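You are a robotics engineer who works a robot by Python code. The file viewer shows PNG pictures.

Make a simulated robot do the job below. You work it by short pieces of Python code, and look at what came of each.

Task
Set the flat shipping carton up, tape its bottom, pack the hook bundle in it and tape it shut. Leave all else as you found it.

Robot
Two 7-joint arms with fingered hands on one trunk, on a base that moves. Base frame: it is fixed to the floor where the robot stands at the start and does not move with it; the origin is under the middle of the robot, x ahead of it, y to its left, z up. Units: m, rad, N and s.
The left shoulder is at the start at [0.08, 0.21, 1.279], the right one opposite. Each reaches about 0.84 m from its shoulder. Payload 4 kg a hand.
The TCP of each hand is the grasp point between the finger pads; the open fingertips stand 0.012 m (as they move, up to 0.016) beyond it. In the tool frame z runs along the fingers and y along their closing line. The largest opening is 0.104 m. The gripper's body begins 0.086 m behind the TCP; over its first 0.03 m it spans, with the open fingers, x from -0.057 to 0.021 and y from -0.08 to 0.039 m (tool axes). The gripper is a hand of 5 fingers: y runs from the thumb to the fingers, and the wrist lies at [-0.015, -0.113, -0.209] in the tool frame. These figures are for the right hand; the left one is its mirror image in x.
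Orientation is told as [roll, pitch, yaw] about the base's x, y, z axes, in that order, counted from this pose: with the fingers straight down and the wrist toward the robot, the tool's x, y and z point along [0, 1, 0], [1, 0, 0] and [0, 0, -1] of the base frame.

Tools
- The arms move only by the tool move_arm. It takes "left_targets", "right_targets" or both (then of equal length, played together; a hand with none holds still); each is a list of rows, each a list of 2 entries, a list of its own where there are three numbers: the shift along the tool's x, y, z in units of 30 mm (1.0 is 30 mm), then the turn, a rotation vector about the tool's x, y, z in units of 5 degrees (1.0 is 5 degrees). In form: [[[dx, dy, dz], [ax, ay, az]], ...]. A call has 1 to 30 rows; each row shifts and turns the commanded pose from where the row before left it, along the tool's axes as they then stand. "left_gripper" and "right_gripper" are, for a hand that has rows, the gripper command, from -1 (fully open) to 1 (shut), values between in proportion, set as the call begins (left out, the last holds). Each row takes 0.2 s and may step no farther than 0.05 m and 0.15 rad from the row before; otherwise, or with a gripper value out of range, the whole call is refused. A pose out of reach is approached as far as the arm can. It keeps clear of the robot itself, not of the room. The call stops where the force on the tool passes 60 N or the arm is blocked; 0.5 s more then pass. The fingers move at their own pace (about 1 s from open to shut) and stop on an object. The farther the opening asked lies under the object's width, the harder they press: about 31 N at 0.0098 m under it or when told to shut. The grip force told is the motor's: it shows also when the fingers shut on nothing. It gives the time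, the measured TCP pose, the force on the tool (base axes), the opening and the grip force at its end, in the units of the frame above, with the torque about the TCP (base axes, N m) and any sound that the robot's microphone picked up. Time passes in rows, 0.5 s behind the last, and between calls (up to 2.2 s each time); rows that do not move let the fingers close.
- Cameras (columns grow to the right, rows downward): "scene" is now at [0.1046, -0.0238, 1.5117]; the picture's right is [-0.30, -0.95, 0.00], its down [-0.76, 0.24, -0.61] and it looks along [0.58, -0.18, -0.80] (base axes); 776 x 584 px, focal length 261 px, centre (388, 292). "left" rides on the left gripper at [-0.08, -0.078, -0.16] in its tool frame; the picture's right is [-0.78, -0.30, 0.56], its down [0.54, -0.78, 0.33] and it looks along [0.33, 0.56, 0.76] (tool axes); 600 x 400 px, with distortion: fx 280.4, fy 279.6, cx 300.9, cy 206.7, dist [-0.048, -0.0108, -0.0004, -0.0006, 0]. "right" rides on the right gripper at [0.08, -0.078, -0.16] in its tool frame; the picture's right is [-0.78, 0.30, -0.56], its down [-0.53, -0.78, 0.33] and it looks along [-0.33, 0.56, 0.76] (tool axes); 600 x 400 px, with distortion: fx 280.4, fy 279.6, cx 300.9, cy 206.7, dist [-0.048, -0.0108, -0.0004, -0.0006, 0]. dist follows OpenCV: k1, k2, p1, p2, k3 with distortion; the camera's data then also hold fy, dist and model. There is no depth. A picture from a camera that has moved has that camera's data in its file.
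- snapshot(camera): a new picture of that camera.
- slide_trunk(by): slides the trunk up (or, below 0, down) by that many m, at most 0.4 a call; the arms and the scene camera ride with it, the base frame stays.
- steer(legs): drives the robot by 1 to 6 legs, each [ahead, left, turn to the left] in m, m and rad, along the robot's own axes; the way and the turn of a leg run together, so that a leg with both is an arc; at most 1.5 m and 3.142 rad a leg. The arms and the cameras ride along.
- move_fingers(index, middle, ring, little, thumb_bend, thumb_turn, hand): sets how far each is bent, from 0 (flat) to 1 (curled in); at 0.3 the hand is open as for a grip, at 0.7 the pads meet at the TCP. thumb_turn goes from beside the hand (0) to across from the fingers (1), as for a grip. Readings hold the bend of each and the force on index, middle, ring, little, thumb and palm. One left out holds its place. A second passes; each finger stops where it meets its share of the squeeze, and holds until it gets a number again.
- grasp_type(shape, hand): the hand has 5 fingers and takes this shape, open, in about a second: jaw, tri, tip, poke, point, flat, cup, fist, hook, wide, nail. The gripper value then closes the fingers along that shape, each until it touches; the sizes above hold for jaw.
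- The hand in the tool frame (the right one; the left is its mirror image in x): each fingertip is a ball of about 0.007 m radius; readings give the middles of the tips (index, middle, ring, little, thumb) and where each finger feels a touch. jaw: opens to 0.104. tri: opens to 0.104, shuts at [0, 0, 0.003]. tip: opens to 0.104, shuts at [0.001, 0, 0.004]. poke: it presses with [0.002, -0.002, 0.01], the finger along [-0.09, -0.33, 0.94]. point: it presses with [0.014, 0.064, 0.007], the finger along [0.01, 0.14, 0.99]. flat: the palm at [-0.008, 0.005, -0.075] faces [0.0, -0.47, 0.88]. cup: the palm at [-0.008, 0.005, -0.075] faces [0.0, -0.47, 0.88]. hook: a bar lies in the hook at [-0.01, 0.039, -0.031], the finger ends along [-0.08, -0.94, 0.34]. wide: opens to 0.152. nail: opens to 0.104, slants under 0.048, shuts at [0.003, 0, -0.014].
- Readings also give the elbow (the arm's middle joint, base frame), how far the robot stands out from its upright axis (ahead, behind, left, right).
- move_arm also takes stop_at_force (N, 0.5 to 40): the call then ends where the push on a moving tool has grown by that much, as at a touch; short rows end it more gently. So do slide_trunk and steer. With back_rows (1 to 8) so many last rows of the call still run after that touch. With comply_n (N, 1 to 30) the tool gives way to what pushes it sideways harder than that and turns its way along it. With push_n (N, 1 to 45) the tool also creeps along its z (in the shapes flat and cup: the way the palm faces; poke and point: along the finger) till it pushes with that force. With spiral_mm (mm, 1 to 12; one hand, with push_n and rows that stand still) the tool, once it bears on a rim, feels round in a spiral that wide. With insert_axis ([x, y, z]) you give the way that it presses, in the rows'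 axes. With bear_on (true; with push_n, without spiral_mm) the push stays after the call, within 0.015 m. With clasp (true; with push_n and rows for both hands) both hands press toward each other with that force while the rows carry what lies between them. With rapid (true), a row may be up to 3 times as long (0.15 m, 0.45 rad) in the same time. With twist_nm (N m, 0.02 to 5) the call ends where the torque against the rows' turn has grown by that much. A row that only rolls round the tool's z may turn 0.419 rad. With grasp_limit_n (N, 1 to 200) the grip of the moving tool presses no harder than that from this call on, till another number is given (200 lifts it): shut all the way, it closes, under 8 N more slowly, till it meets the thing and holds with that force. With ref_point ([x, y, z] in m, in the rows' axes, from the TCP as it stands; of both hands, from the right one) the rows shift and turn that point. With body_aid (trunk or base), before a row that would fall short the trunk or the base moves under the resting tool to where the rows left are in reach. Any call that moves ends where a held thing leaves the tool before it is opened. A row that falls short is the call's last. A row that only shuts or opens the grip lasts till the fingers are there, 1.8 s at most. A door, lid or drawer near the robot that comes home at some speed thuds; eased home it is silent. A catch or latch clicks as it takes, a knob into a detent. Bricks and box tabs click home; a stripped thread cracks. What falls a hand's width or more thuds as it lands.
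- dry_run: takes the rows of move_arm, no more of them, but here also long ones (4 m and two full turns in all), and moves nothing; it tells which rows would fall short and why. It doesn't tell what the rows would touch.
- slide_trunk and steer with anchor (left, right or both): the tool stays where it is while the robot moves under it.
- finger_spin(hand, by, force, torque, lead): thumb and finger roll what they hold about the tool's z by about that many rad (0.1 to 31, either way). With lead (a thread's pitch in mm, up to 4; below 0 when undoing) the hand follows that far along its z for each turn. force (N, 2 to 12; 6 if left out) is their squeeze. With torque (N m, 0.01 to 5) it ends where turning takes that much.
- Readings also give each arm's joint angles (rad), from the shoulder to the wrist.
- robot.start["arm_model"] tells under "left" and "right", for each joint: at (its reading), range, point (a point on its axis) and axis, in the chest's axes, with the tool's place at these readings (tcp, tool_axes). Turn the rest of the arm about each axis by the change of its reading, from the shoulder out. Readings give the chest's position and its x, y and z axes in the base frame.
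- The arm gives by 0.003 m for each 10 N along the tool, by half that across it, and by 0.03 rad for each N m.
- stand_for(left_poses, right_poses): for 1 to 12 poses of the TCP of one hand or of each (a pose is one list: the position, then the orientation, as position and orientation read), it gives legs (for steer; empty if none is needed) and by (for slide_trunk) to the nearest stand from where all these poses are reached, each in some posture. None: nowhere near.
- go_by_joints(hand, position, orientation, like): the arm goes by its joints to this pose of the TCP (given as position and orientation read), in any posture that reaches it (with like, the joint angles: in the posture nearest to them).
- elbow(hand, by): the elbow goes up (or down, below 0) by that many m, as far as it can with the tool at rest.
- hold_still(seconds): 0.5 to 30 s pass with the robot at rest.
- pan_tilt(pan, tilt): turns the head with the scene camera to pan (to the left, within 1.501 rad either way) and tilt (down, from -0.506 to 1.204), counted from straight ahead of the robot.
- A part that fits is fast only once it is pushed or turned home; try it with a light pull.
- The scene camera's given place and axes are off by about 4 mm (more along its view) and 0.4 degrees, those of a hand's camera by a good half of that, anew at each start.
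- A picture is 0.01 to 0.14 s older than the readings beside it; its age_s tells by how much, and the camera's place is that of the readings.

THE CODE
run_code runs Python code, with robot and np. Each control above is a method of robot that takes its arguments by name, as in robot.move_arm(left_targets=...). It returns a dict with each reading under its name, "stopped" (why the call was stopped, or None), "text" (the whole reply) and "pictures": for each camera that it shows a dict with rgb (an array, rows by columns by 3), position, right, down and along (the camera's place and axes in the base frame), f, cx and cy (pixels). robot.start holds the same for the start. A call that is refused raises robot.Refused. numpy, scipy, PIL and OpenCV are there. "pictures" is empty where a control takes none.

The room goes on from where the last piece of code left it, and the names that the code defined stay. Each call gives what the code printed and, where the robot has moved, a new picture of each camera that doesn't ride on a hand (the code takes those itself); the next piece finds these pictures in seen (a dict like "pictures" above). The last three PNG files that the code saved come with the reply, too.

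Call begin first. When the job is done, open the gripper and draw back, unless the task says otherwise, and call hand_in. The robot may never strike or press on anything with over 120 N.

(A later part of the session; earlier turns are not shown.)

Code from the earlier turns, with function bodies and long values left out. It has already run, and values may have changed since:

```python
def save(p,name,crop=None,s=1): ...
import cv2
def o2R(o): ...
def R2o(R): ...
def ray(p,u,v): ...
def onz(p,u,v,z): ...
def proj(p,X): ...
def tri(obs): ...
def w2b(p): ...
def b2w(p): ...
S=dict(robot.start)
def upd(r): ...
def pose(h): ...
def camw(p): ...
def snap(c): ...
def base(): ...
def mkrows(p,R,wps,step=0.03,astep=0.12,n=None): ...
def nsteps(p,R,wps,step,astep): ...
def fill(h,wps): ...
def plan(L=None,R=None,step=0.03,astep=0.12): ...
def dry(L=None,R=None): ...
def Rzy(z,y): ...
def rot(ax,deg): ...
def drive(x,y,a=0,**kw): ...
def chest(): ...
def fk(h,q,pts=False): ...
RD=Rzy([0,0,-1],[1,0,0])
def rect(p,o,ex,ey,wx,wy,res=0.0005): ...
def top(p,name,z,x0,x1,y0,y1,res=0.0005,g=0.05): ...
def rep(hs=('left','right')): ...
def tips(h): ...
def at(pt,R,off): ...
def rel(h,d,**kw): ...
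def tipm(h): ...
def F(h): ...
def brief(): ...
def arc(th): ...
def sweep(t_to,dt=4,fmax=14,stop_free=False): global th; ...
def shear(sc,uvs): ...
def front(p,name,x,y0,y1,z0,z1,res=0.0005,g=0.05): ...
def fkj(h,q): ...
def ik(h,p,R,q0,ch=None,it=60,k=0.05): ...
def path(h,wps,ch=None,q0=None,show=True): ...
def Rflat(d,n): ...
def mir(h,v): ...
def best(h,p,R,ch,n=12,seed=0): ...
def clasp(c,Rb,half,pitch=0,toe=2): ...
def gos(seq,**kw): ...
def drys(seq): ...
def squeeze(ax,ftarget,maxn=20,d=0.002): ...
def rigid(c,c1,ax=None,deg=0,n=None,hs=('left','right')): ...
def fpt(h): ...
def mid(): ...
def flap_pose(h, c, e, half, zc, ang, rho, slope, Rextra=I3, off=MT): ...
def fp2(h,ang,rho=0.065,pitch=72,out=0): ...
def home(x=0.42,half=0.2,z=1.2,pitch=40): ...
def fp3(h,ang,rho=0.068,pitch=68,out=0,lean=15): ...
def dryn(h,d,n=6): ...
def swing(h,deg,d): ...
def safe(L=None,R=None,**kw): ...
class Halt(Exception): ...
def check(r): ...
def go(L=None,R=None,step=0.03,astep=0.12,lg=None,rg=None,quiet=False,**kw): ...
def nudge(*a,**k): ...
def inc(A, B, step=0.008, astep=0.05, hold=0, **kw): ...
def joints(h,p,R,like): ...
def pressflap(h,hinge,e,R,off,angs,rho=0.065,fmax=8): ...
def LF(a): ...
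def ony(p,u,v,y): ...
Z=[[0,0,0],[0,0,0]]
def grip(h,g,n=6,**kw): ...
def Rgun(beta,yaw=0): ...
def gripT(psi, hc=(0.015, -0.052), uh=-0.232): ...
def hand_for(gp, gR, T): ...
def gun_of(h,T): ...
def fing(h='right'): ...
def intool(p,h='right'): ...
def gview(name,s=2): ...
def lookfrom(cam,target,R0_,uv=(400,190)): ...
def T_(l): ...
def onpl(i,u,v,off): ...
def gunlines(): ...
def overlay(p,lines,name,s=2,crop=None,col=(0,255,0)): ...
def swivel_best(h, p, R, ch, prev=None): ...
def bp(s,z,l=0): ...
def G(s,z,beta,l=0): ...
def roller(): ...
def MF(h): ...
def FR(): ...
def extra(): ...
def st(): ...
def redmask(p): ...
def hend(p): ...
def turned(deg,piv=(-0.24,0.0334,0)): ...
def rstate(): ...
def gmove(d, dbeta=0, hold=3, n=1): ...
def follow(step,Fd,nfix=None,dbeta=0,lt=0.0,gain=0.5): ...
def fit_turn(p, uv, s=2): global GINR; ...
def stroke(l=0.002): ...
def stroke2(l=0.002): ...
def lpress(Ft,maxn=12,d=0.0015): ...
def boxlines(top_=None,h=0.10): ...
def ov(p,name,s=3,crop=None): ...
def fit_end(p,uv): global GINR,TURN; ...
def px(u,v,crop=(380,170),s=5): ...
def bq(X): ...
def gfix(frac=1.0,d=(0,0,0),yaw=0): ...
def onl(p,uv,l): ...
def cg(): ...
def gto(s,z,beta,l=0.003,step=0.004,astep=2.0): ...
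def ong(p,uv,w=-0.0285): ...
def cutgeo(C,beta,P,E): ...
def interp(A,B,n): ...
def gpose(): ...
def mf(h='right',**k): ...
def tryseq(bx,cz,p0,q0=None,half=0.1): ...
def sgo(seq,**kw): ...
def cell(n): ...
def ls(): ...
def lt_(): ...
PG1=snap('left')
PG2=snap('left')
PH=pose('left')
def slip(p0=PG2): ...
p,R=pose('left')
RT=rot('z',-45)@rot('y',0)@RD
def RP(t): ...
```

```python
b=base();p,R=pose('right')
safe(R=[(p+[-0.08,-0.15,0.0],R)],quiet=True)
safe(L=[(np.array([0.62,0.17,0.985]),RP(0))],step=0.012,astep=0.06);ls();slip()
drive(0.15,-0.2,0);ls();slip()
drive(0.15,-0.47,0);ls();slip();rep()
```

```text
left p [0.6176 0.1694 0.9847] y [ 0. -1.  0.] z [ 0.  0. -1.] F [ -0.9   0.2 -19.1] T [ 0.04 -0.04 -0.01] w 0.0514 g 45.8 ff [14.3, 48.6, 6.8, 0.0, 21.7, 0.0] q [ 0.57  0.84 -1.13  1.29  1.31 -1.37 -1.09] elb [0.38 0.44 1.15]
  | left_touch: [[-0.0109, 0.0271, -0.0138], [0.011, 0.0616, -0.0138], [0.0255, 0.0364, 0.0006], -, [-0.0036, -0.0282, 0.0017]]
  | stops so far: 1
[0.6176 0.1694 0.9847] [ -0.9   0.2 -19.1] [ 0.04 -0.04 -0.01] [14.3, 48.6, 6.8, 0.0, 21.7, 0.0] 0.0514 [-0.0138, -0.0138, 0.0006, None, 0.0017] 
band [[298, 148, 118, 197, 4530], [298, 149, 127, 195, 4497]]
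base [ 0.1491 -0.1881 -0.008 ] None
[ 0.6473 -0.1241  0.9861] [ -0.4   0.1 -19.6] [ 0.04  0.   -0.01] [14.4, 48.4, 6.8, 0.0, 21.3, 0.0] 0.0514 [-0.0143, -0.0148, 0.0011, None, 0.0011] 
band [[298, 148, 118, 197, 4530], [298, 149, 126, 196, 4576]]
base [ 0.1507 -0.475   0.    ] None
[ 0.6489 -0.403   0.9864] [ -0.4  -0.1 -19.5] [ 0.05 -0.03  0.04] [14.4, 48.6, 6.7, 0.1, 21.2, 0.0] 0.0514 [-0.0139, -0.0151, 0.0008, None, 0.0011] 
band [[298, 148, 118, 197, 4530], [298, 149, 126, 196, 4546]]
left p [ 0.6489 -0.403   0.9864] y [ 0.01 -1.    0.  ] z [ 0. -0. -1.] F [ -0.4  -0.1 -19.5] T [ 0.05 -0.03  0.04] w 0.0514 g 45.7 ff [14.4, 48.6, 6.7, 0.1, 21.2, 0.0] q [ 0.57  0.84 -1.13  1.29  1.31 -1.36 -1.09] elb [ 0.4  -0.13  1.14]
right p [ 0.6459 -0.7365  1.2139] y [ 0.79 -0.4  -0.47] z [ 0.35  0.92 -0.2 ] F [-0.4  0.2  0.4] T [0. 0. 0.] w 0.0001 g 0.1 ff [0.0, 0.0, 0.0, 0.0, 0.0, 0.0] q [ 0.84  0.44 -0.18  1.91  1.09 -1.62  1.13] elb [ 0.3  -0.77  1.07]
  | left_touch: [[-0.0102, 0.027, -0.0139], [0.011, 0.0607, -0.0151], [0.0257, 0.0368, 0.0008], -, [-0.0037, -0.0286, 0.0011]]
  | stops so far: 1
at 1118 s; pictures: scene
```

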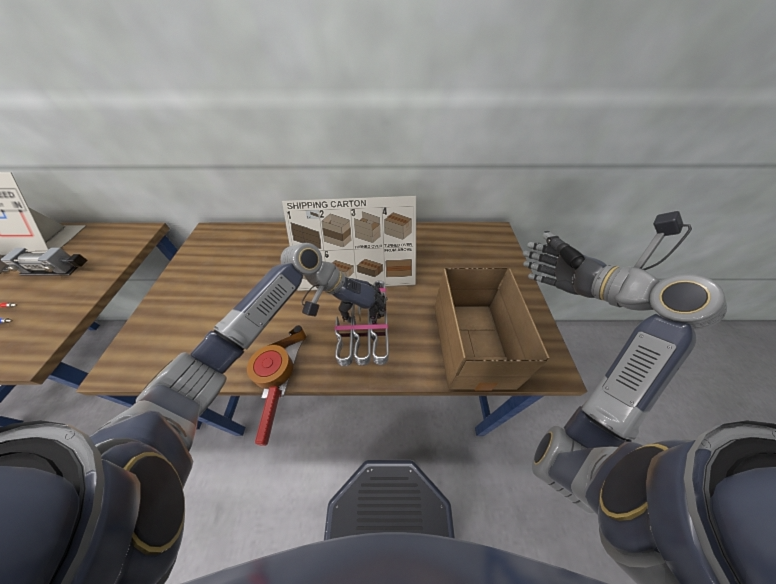

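```python
r=upd(robot.slide_trunk(by=0.05));print(r['stopped'])
p,R=pose('left');safe(L=[(np.array([0.633,p[1],1.115]),RP(0))],step=0.012,quiet=True);ls();slip()
drive(0.15,-0.77,0);ls()
safe(L=[(np.array([0.633,-0.7275,1.115]),RP(0))],step=0.01,quiet=True);ls();slip()
ps=snap('scene');top(ps,'a.png',1.055,0.45,0.82,-0.88,-0.57,res=0.0004)
pl=snap('left');save(pl,'b.png',s=2);save(snap('right'),'c.png',s=2)
```

```text
None
[ 0.6328 -0.401   1.1183] [ -0.   -0.2 -19.7] [ 0.07 -0.04 -0.02] [14.2, 48.5, 6.7, 0.0, 20.9, 0.0] 0.0514 [-0.0138, -0.0147, 0.0014, None, 0.0007] 
band [[298, 148, 118, 197, 4530], [298, 149, 125, 195, 4522]]
base [ 0.1521 -0.7752 -0.006 ] None
[ 0.6314 -0.7006  1.118 ] [  0.1   1.2 -19.8] [ 0.04 -0.02  0.01] [14.2, 48.5, 6.7, 0.0, 21.0, 0.0] 0.0514 [-0.0137, -0.0144, 0.0002, None, 0.0004] 
[ 0.6337 -0.7301  1.1139] [ -0.8  -0.9 -20.4] [ 0.05 -0.07 -0.01] [14.2, 48.4, 6.7, 0.0, 20.8, 0.1] 0.0514 [-0.0141, -0.0145, 0.0012, None, 0.0014] 
band [[298, 148, 118, 197, 4530], [299, 150, 127, 194, 4438]]
at 1125 s; pictures: scene, a.png, b.png, c.png
```

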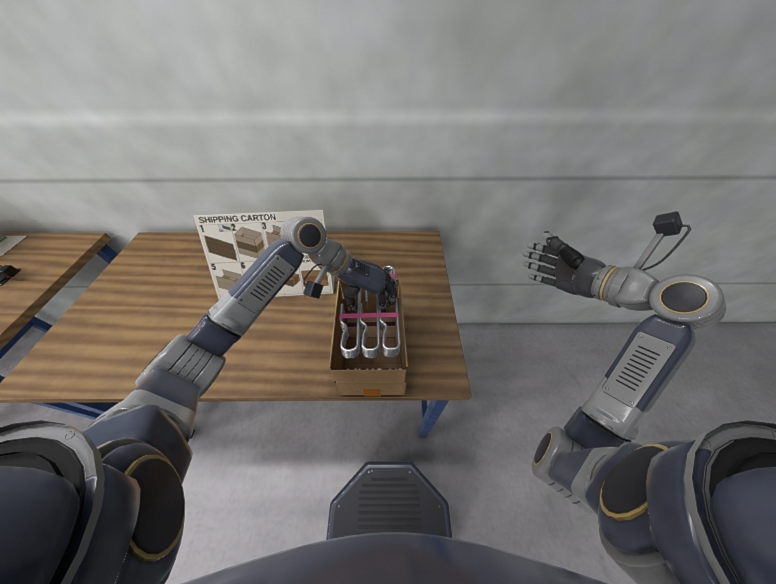

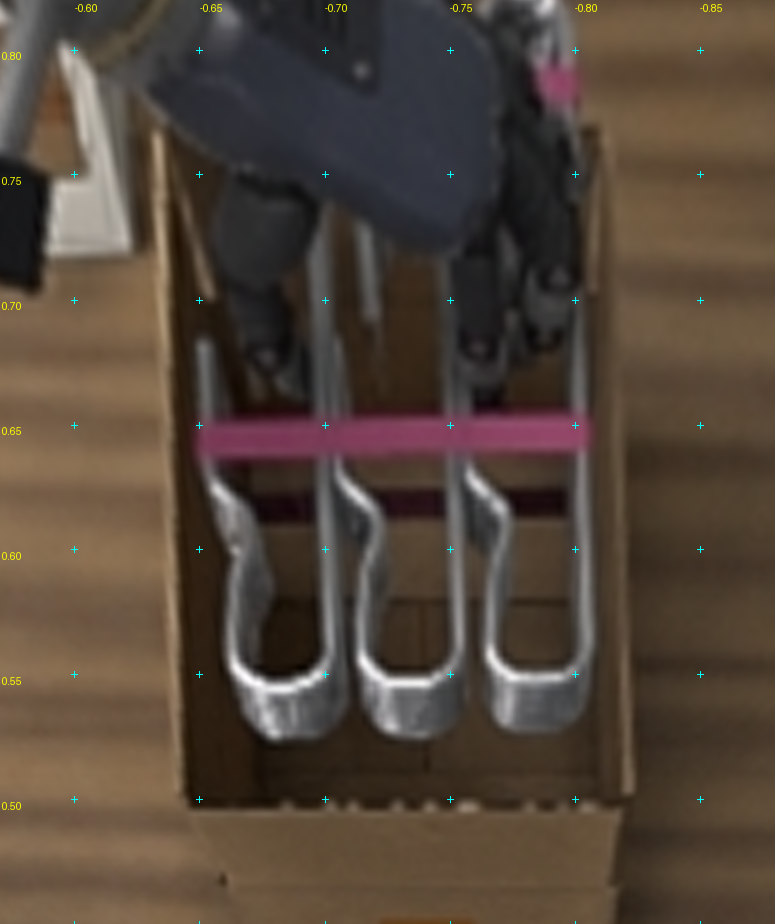

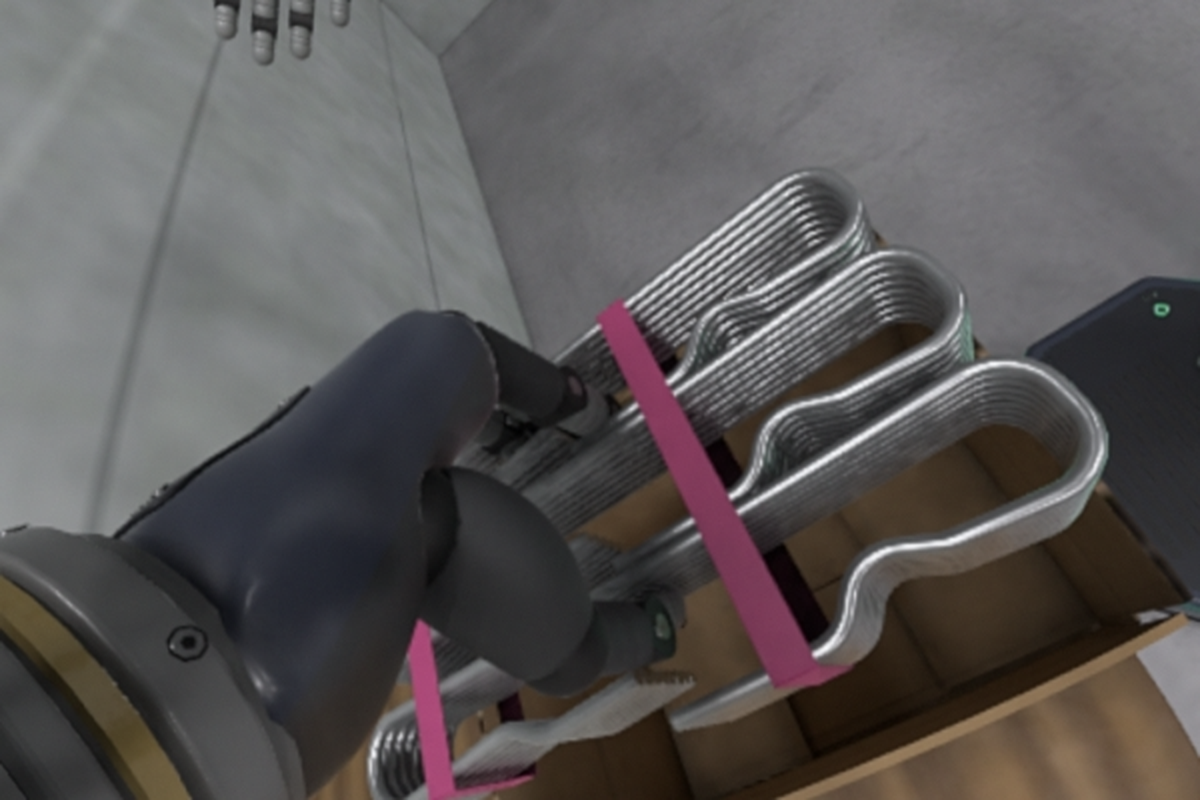

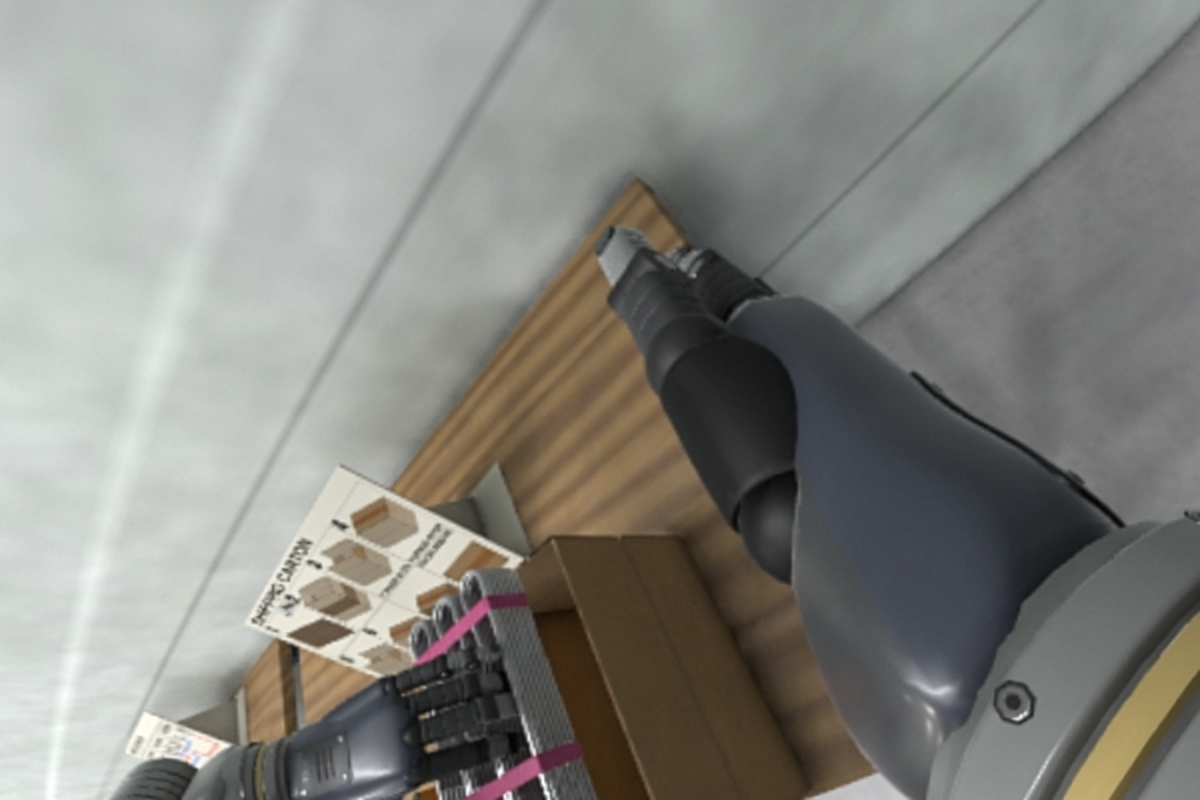

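```python
CP=np.array([0.6328,-0.7275,0])
for z,t in((1.075,2),(1.05,5),(1.0,10),(0.96,12)):
    r=go(L=[(CP+[0,0,z],RP(t))],step=0.006,astep=0.03,stop_at_force=4,quiet=True);ls()
    if r['stopped']: break
slip()
save(snap('scene'),'a.png',crop=(270,200,450,410),s=5);save(snap('left'),'b.png',s=2);save(snap('right'),'c.png',s=2)
```

```text
[ 0.6331 -0.7273  1.0751] [  0.4  -0.1 -20.2] [ 0.04 -0.03  0.02] [14.4, 48.5, 6.8, 0.0, 20.4, 0.1] 0.0514 [-0.014, -0.0149, 0.0014, None, 0.0013] 
[ 0.6322 -0.7285  1.0517] [  0.1   0.7 -19.4] [ 0.05 -0.01  0.02] [14.7, 48.2, 6.9, 0.0, 20.2, 0.0] 0.0514 [-0.0135, -0.0153, 0.0009, None, 0.0005] 
[ 0.6328 -0.7268  1.0004] [  0.4   0.6 -20.1] [ 0.02 -0.05  0.  ] [15.1, 47.7, 7.3, 0.0, 19.8, 0.0] 0.0514 [-0.0142, -0.0151, 0.0019, None, 0.0008] 
[ 0.6334 -0.7267  0.9597] [  0.3  -0.3 -20.8] [ 0.04 -0.04 -0.02] [15.3, 47.5, 7.4, 0.0, 19.8, 0.0] 0.0514 [-0.013, -0.0146, 0.0012, None, 0.0005] 
band [[298, 148, 118, 197, 4530], [300, 150, 95, 168, 3267]]
at 1133 s; pictures: scene, a.png, b.png, c.png
```

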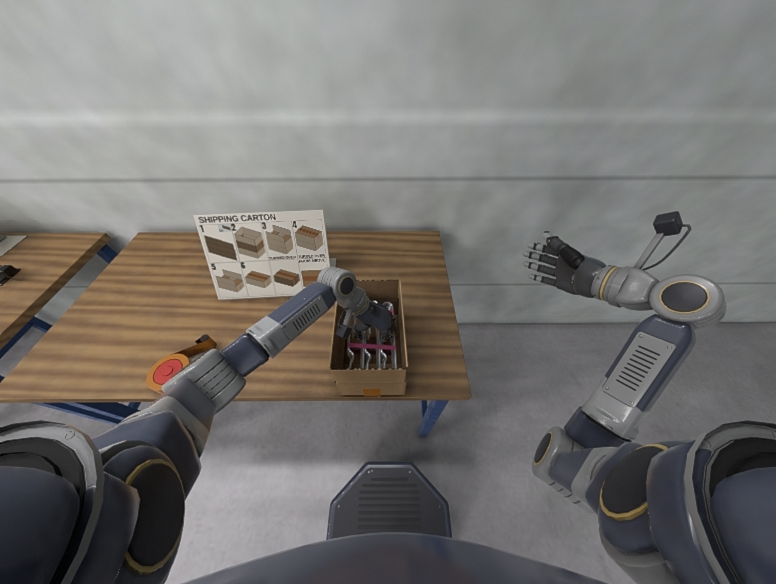

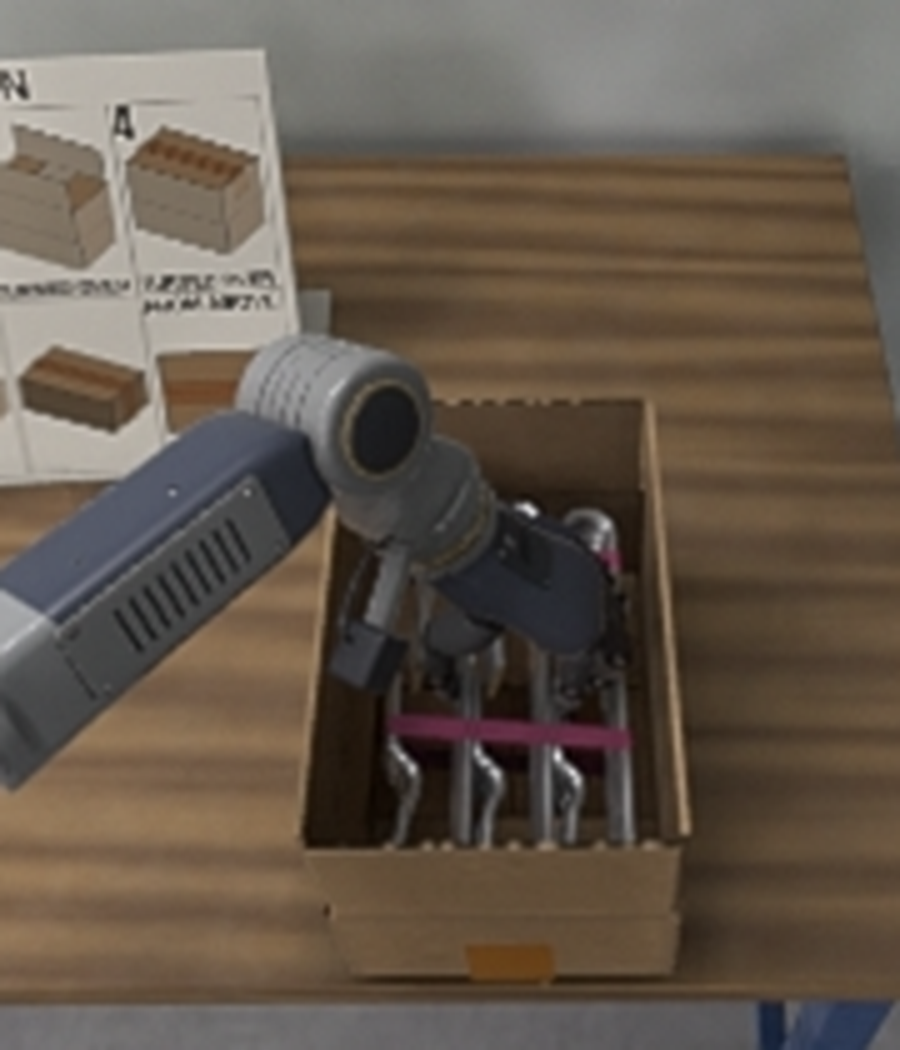

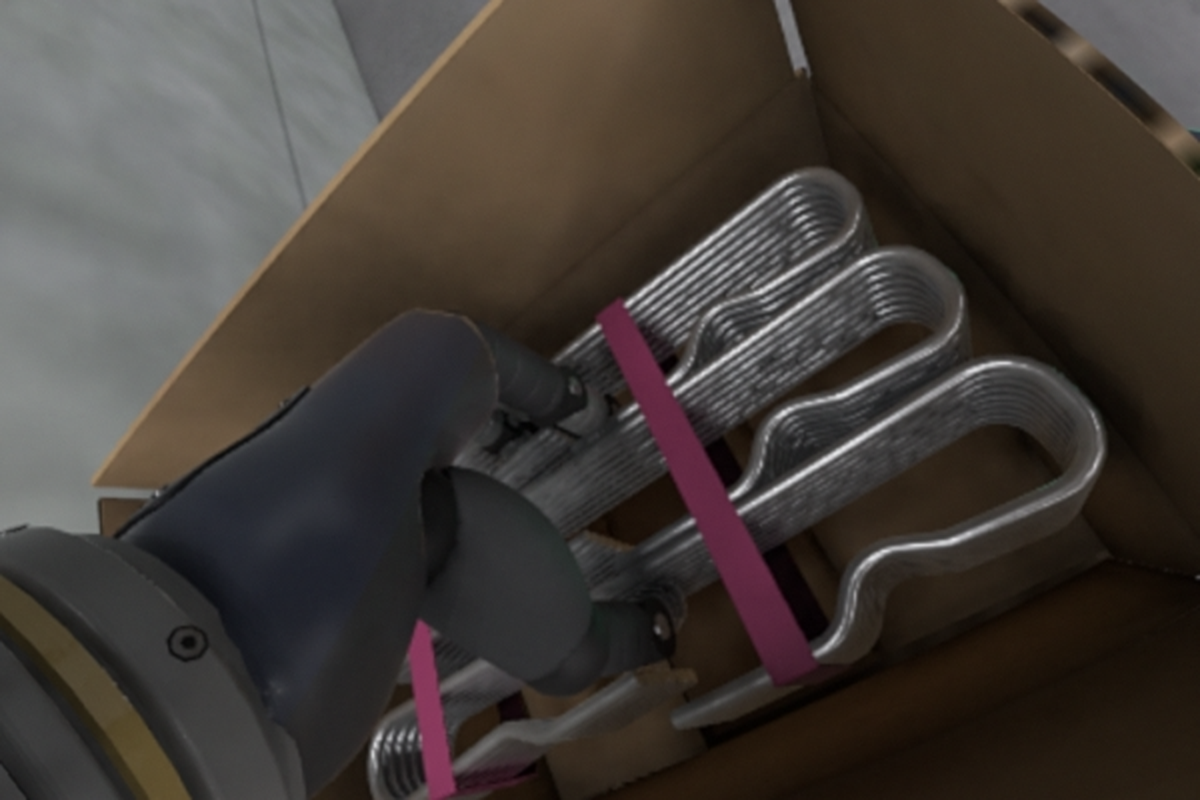

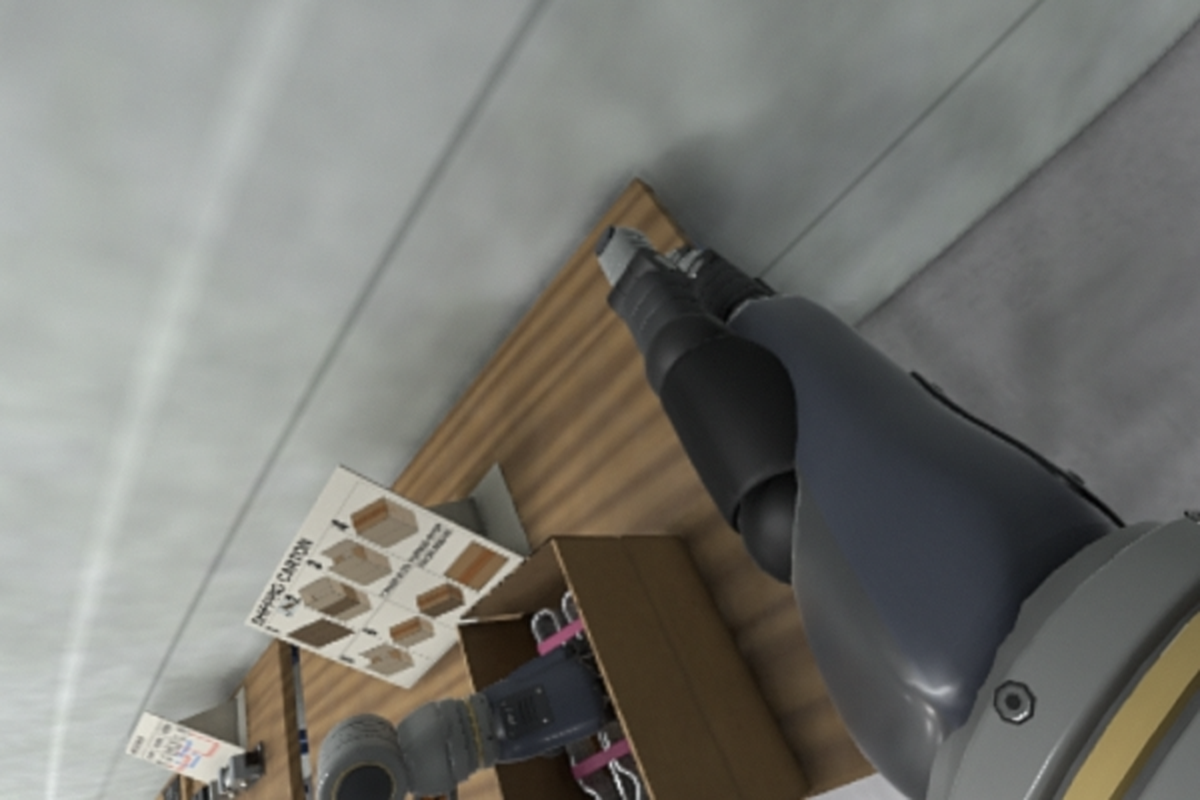

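```python
CP=np.array([0.6328,-0.731,0])
r=go(L=[(CP+[0,0,0.925],RP(12))],step=0.005,astep=0.03,stop_at_force=4,quiet=True);ls()
if not r['stopped']:
    for i in range(12):
        nudge(dl=[0,0,-0.0025],hold=3);ls()
        if MF('left')[2]>-16: break
print(b2w(S['left_elbow']))
save(snap('scene'),'a.png',crop=(270,200,450,410),s=5);save(snap('left'),'b.png',s=2);save(snap('right'),'c.png',s=2)
```

```text
[ 0.6317 -0.7305  0.9221] [ -0.3   0.7 -19.8] [ 0.03 -0.02 -0.02] [15.4, 47.5, 7.5, 0.0, 19.4, 0.0] 0.0514 [-0.0144, -0.015, 0.0009, None, 0.0005] 
[ 0.6314 -0.731   0.9206] [ -0.4  -0.  -19.6] [ 0.   -0.01  0.01] [15.5, 47.5, 7.5, 0.0, 19.5, 0.0] 0.0514 [-0.0141, -0.016, 0.0012, None, 0.0011] 
[ 0.6335 -0.7317  0.9189] [ -0.2   0.2 -19.7] [ 0.03 -0.    0.01] [15.4, 47.5, 7.4, 0.1, 19.4, 0.0] 0.0514 [-0.0139, -0.0152, 0.0013, None, 0.001] 
[ 0.6324 -0.7318  0.9155] [ -0.   -0.1 -19.6] [ 0.05 -0.06 -0.01] [15.4, 47.4, 7.7, 0.1, 19.5, 0.0] 0.0514 [-0.0144, -0.0153, 0.0009, None, 0.0014] 
[ 0.6333 -0.731   0.913 ] [  0.1   0.1 -19.6] [ 0.03 -0.02  0.  ] [15.3, 47.5, 7.6, 0.0, 19.4, 0.0] 0.0514 [-0.0136, -0.0148, 0.0008, None, 0.0008] 
[ 0.6321 -0.7306  0.9108] [  0.2   0.5 -19.8] [ 0.03 -0.02  0.02] [15.4, 47.7, 7.7, 0.0, 19.4, 0.0] 0.0514 [-0.0141, -0.0146, 0.0004, None, 0.0013] 
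[ 0.6327 -0.7316  0.9087] [  0.4   0.1 -19.4] [ 0.02 -0.03  0.  ] [15.4, 47.5, 7.6, 0.0, 19.1, 0.0] 0.0514 [-0.0142, -0.015, 0.0011, None, 0.0012] 
[ 0.6314 -0.7309  0.9063] [  0.6   0.1 -18.4] [-0.05  0.13  0.02] [15.5, 47.5, 7.5, 0.0, 17.3, 0.0] 0.0514 [-0.0138, -0.0149, 0.0006, None, 0.0007] 
[ 0.6327 -0.7314  0.9063] [ -0.7   0.6 -14.9] [-0.25  0.11  0.  ] [15.4, 48.9, 7.5, 0.0, 17.4, 0.1] 0.0515 [-0.0137, -0.0144, 0.0011, None, 0.0005] 
[ 0.4086 -0.4786  1.1763]
at 1142 s; pictures: scene, a.png, b.png, c.png
```

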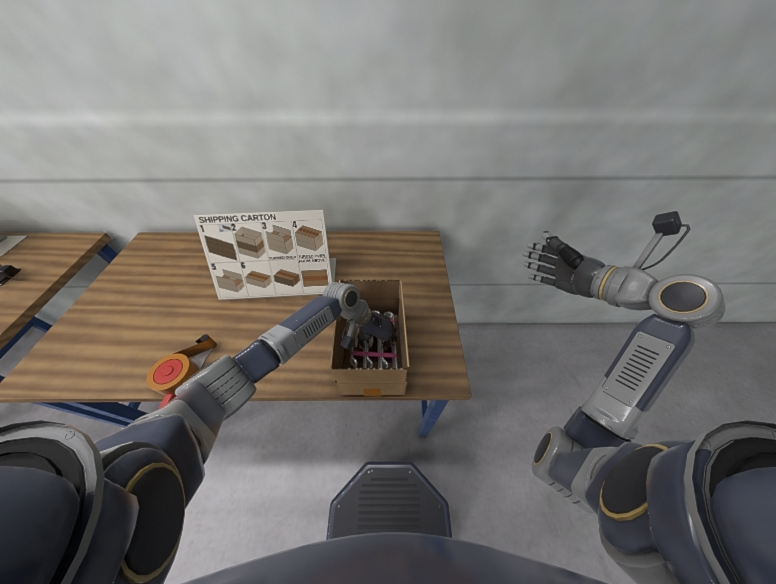

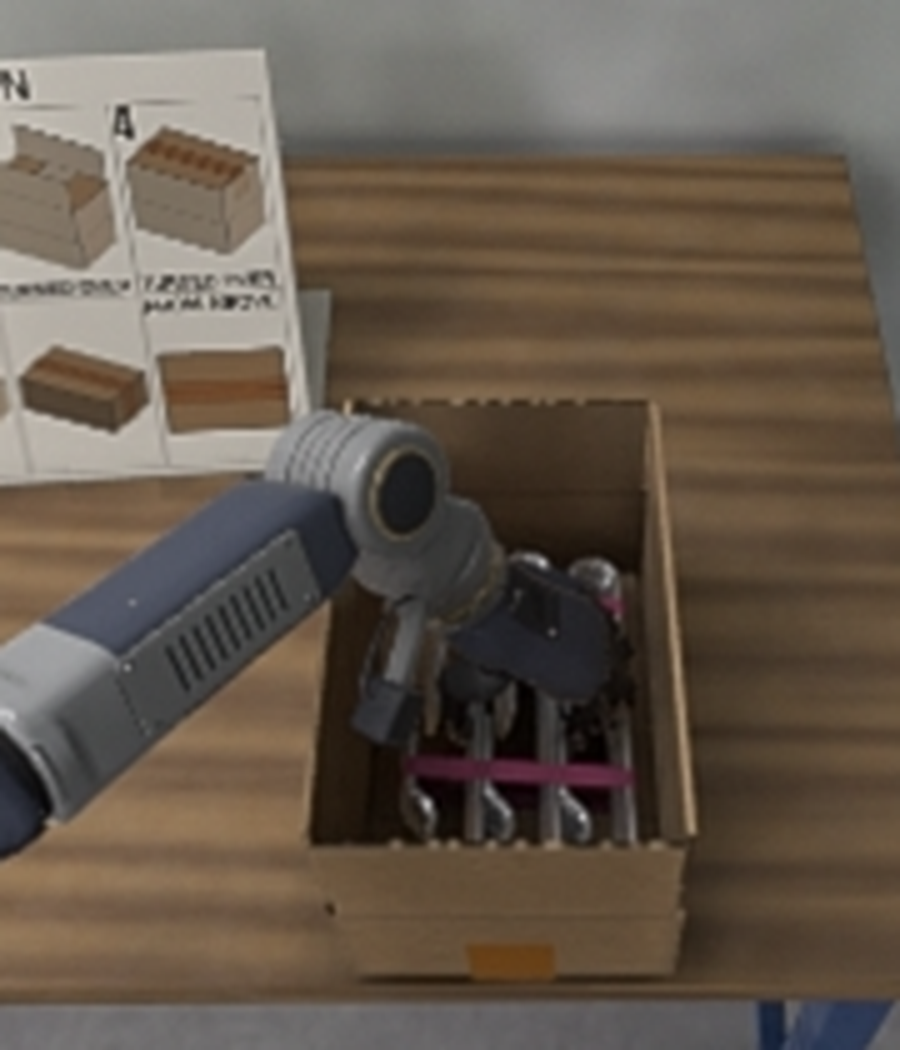

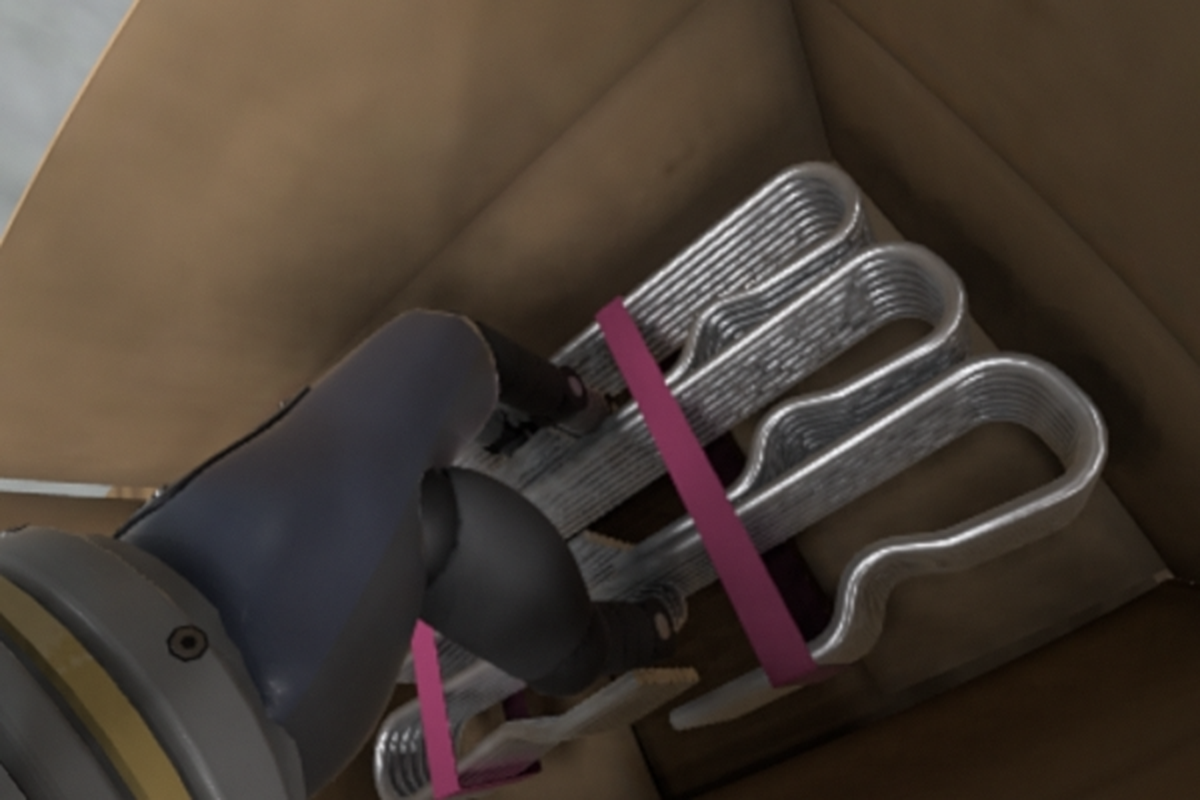

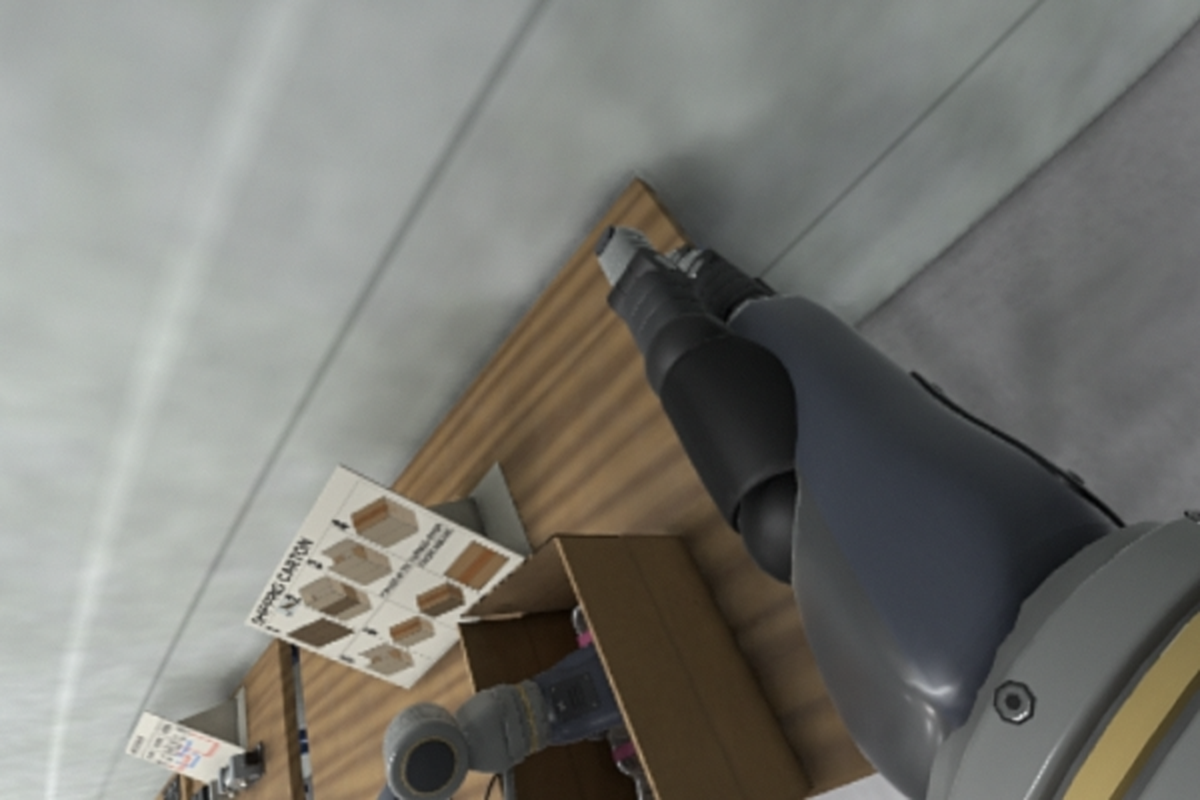

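```python
def pivot(h,off,ax,deg,d=(0,0,0),n=2,hold=3):
    p,R=pose(h);c=p+R@np.array(off);Gm=rot(ax,deg)
    r=upd(robot.move_arm(**{h+'_targets':mkrows(p,R,[(c+np.array(d)+Gm@(p-c),Gm@R)],n=[n])+[Z]*hold}));check(r);return r
for i in range(7):
    R=pose('left')[1];t=np.degrees(np.arcsin(-R[2,1]))
    if t<0.7: break
    pivot('left',(0,0.066,0.0247),[1,0,0],-min(2,t));print('%.1f'%t,end=' ');ls()
    f=MF('left')
    if f[2]>-3 or abs(f[1])>9: break
save(snap('scene'),'a.png',crop=(270,200,450,410),s=5);save(snap('left'),'b.png',s=2);save(snap('right'),'c.png',s=2)
```

```text
11.5 [ 0.6334 -0.729   0.9024] [ -0.5   2.1 -12.6] [-0.35  0.07 -0.02] [15.0, 49.7, 7.4, 0.0, 17.9, 0.0] 0.0515 [-0.0144, -0.0148, 0.0011, None, 0.0007] 
9.8 [ 0.6328 -0.7295  0.9004] [  1.1   1.4 -13.5] [-0.3   0.1   0.02] [15.0, 49.9, 7.6, 0.0, 17.6, 0.0] 0.0515 [-0.0145, -0.0152, 0.001, None, 0.0005] 
7.7 [ 0.6331 -0.7276  0.8987] [ -0.8   0.9 -14.8] [-0.25  0.05 -0.03] [14.9, 49.5, 7.4, 0.1, 18.0, 0.1] 0.0515 [-0.0142, -0.0153, 0.0015, None, 0.0019] 
5.5 [ 0.6317 -0.7264  0.8973] [ -0.    2.1 -12.1] [-0.39  0.01 -0.01] [14.7, 50.9, 7.3, 0.0, 18.2, 0.0] 0.0515 [-0.0136, -0.0148, 0.001, None, 0.0018] 
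3.6 [ 0.6326 -0.7256  0.8956] [ -1.1   1.6 -12. ] [-0.38  0.08  0.02] [14.5, 50.9, 7.3, 0.1, 18.5, 0.0] 0.0515 [-0.0138, -0.0157, 0.0012, None, 0.0004] 
1.5 [ 0.6326 -0.7263  0.893 ] [ -1.    1.8 -12. ] [-0.39 -0.01 -0.03] [14.5, 51.5, 6.9, 0.1, 18.5, 0.0] 0.0515 [-0.0143, -0.0153, 0.0008, None, 0.0002]
at 1149 s; pictures: scene, a.png, b.png, c.png
```

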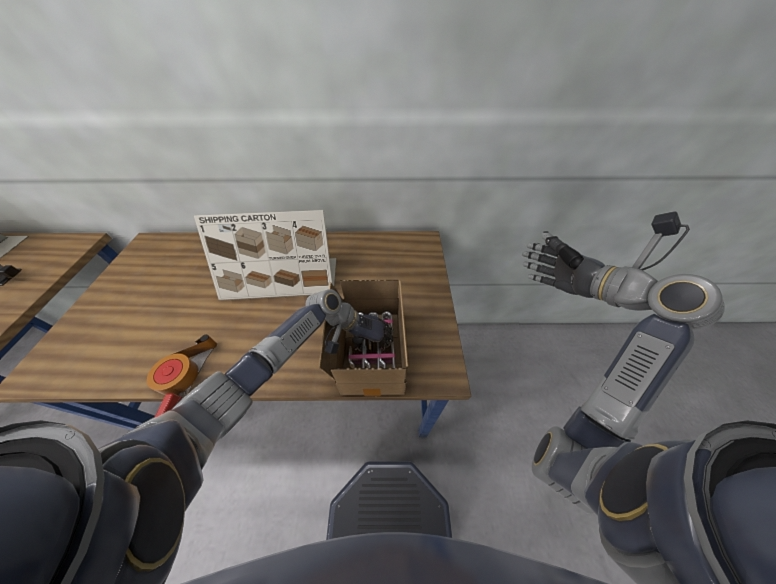

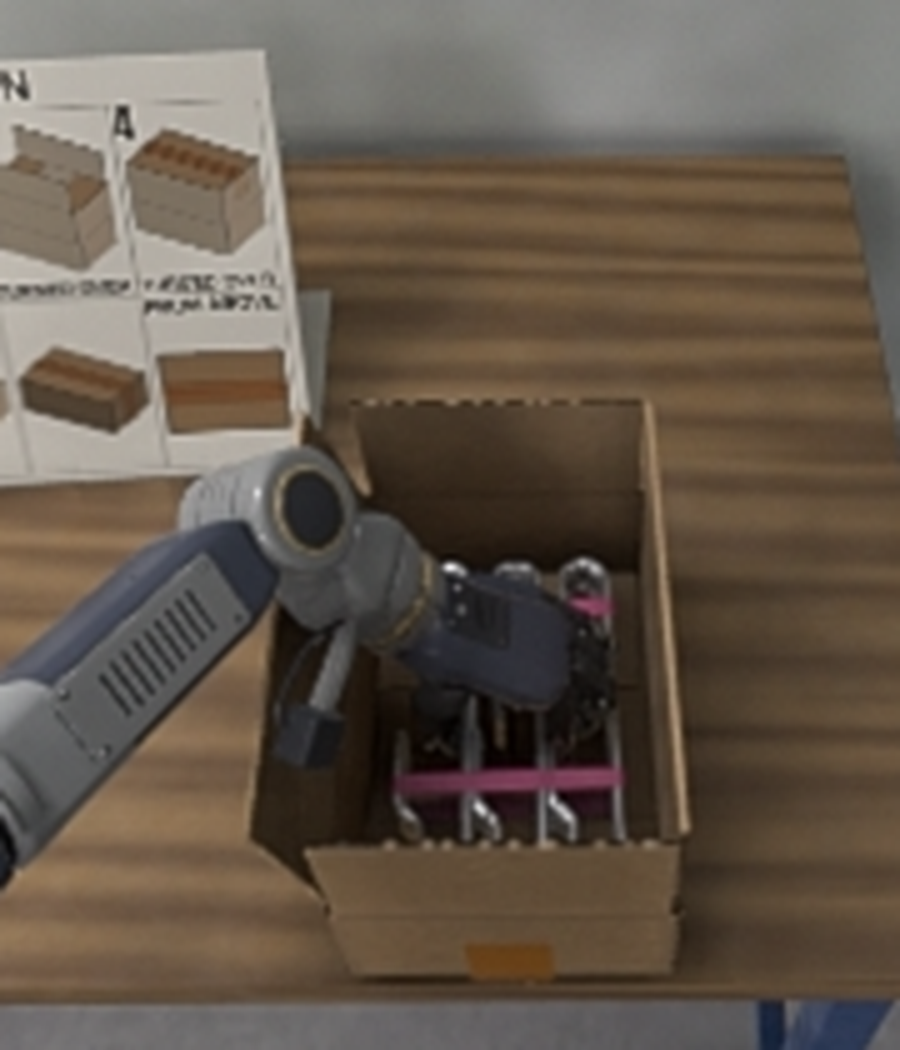

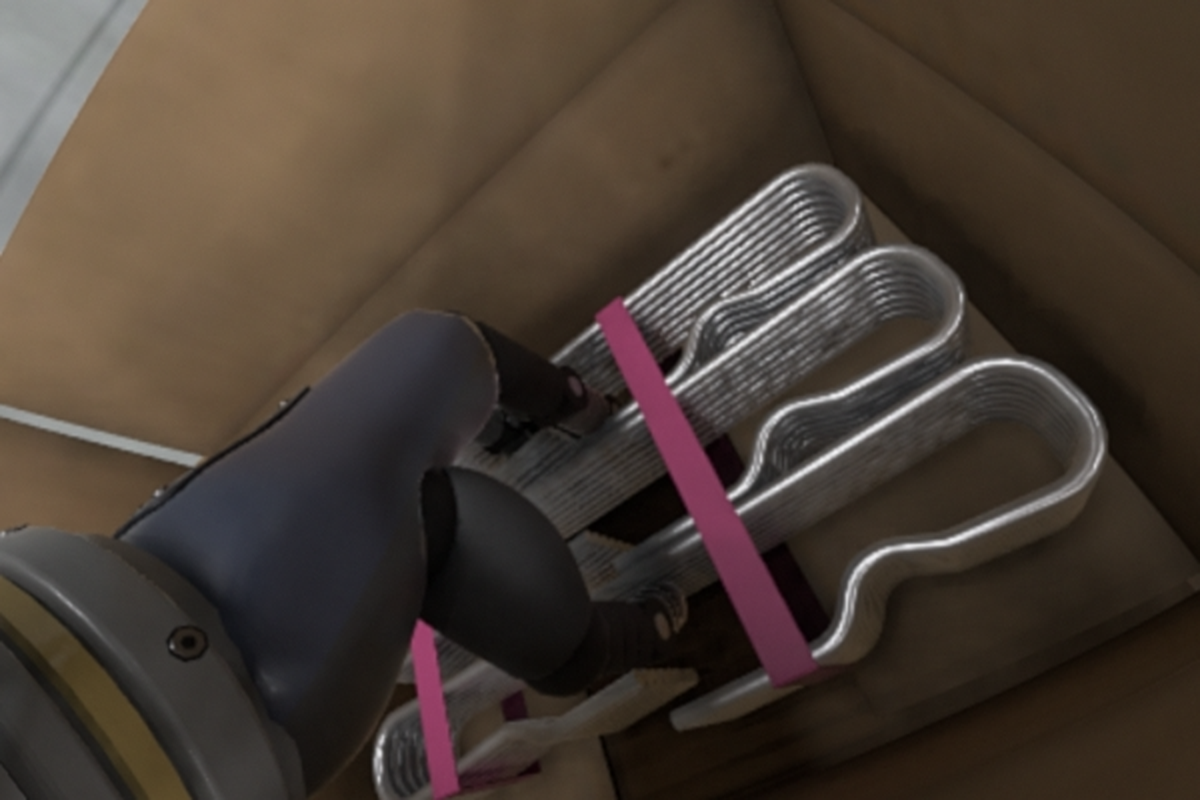

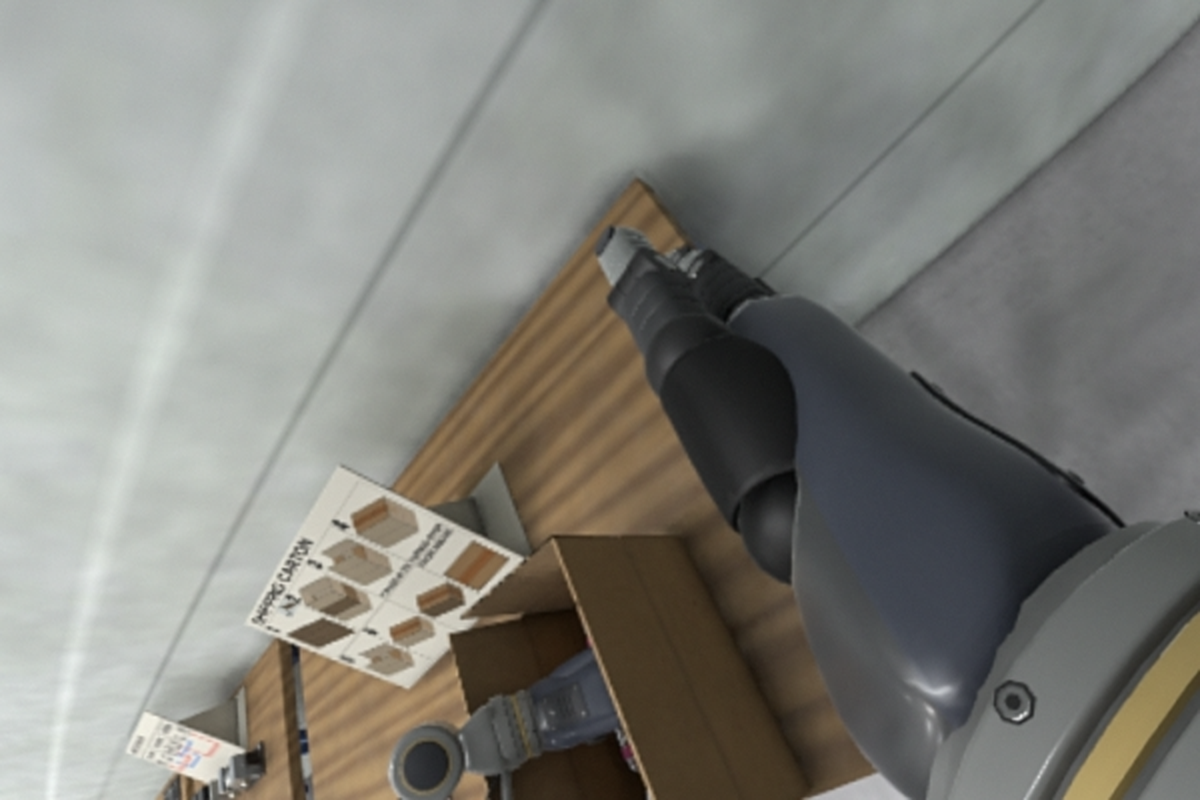

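```python
for i in range(8):
    nudge(dl=[0,0,-0.0012],hold=3);ls()
    if MF('left')[2]>-1.5: break
print(S['left_fingertips'],S['left_bend'])
mf('left',thumb_bend=0.43,index=0.38,middle=0.36,ring=0.37);print(S['left_fingertips']);lt_()
nudge(dl=[0,0.004,0],hold=2);lt_()
mf('left',thumb_bend=0.47,index=0.35,middle=0.32,ring=0.33);print(S['left_fingertips']);lt_()
```

```text
[ 0.6326 -0.7261  0.8927] [ -1.4   1.8 -10.7] [-0.44 -0.03 -0.04] [14.6, 51.9, 7.2, 0.0, 18.2, 0.0] 0.0515 [-0.0139, -0.0151, 0.0015, None, 0.0009] 
[ 0.632  -0.7251  0.8933] [-1.6  2.9 -9.5] [-0.63 -0.01 -0.05] [14.2, 52.8, 7.0, 0.0, 18.7, 0.0] 0.0515 [-0.0136, -0.0154, 0.001, None, 0.001] 
[ 0.6321 -0.7249  0.8928] [-2.4  2.6 -6.6] [-0.73 -0.04 -0.03] [14.4, 53.7, 7.2, 0.0, 18.2, 0.0] 0.0515 [-0.0138, -0.015, 0.0015, None, 0.001] 
[ 0.6328 -0.7257  0.8923] [-1.9  3.8 -5.9] [-0.74 -0.07 -0.03] [14.3, 53.9, 7.2, 0.0, 18.5, 0.1] 0.0515 [-0.0147, -0.0145, 0.0007, None, 0.0015] 
[ 0.633  -0.7257  0.8918] [-3.   4.8 -2.6] [-0.9  -0.05 -0.04] [14.3, 54.3, 7.1, 0.0, 18.7, 0.1] 0.0515 [-0.0144, -0.0146, 0.0009, None, 0.0011] 
[ 0.6333 -0.7254  0.8917] [-1.9  4.8  0.1] [-0.83 -0.04 -0.07] [14.4, 53.2, 7.3, 0.1, 19.3, 0.1] 0.0515 [-0.0135, -0.0152, 0.0006, None, 0.0015] 
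[[-0.011, 0.0319, 0.0077], [0.0106, 0.0417, 0.0065], [0.0275, 0.0417, 0.001], [0.0484, 0.0612, -0.0215], [-0.0034, -0.0334, 0.0012]] [0.46, 0.41, 0.44, 0.25, 0.5, 0.98]
[0.38, 0.37, 0.37, 0.25, 0.39, 0.98] [0.0, 9.0, 0.0, 0.1, 2.7, 0.1] [-2.8  2.3  0. ] None ['the left wrist leant on something, up to 5 N', 'stops so far: 1']
[[-0.0086, 0.0465, 0.0061], [0.0111, 0.0491, 0.0066], [0.0265, 0.0502, 0.0011], [0.0464, 0.061, -0.0216], [-0.0004, -0.0504, 0.003]]
[ 0.6319 -0.7266  0.8922] [-2.6  5.1  0.7] [0.0, 9.0, 0.0, 0.1, 2.7, 0.1] [None, [0.6434, -0.7917, 0.9083], None, None, [0.6391, -0.6771, 0.8926]]
[ 0.6325 -0.7234  0.8915] [-1.3 -1.5  0.4] [0.1, 10.8, 3.2, 0.0, 1.9, 0.0] [None, [0.643, -0.7692, 0.8863], [0.6591, -0.7676, 0.891], None, [0.6388, -0.6755, 0.9079]]
[0.35, 0.35, 0.33, 0.25, 0.41, 0.98] [0.0, 6.2, 0.0, 1.0, 3.9, 0.0] [-1.2 -1.4  2.1] None ['the left wrist leant on something, up to 5 N', 'stops so far: 1']
[[-0.0067, 0.0524, 0.0037], [0.0121, 0.0514, 0.0051], [0.0274, 0.0549, 0.0002], [0.0464, 0.061, -0.0216], [-0.0014, -0.0426, 0.0035]]
[ 0.6318 -0.7231  0.8838] [-0.9  1.   0.6] [0.0, 6.2, 0.0, 1.0, 3.9, 0.0] [None, [0.6441, -0.7903, 0.9047], None, [0.6745, -0.79, 0.9045], [0.6331, -0.6689, 0.9034]]
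at 1158 s; pictures: scene
```

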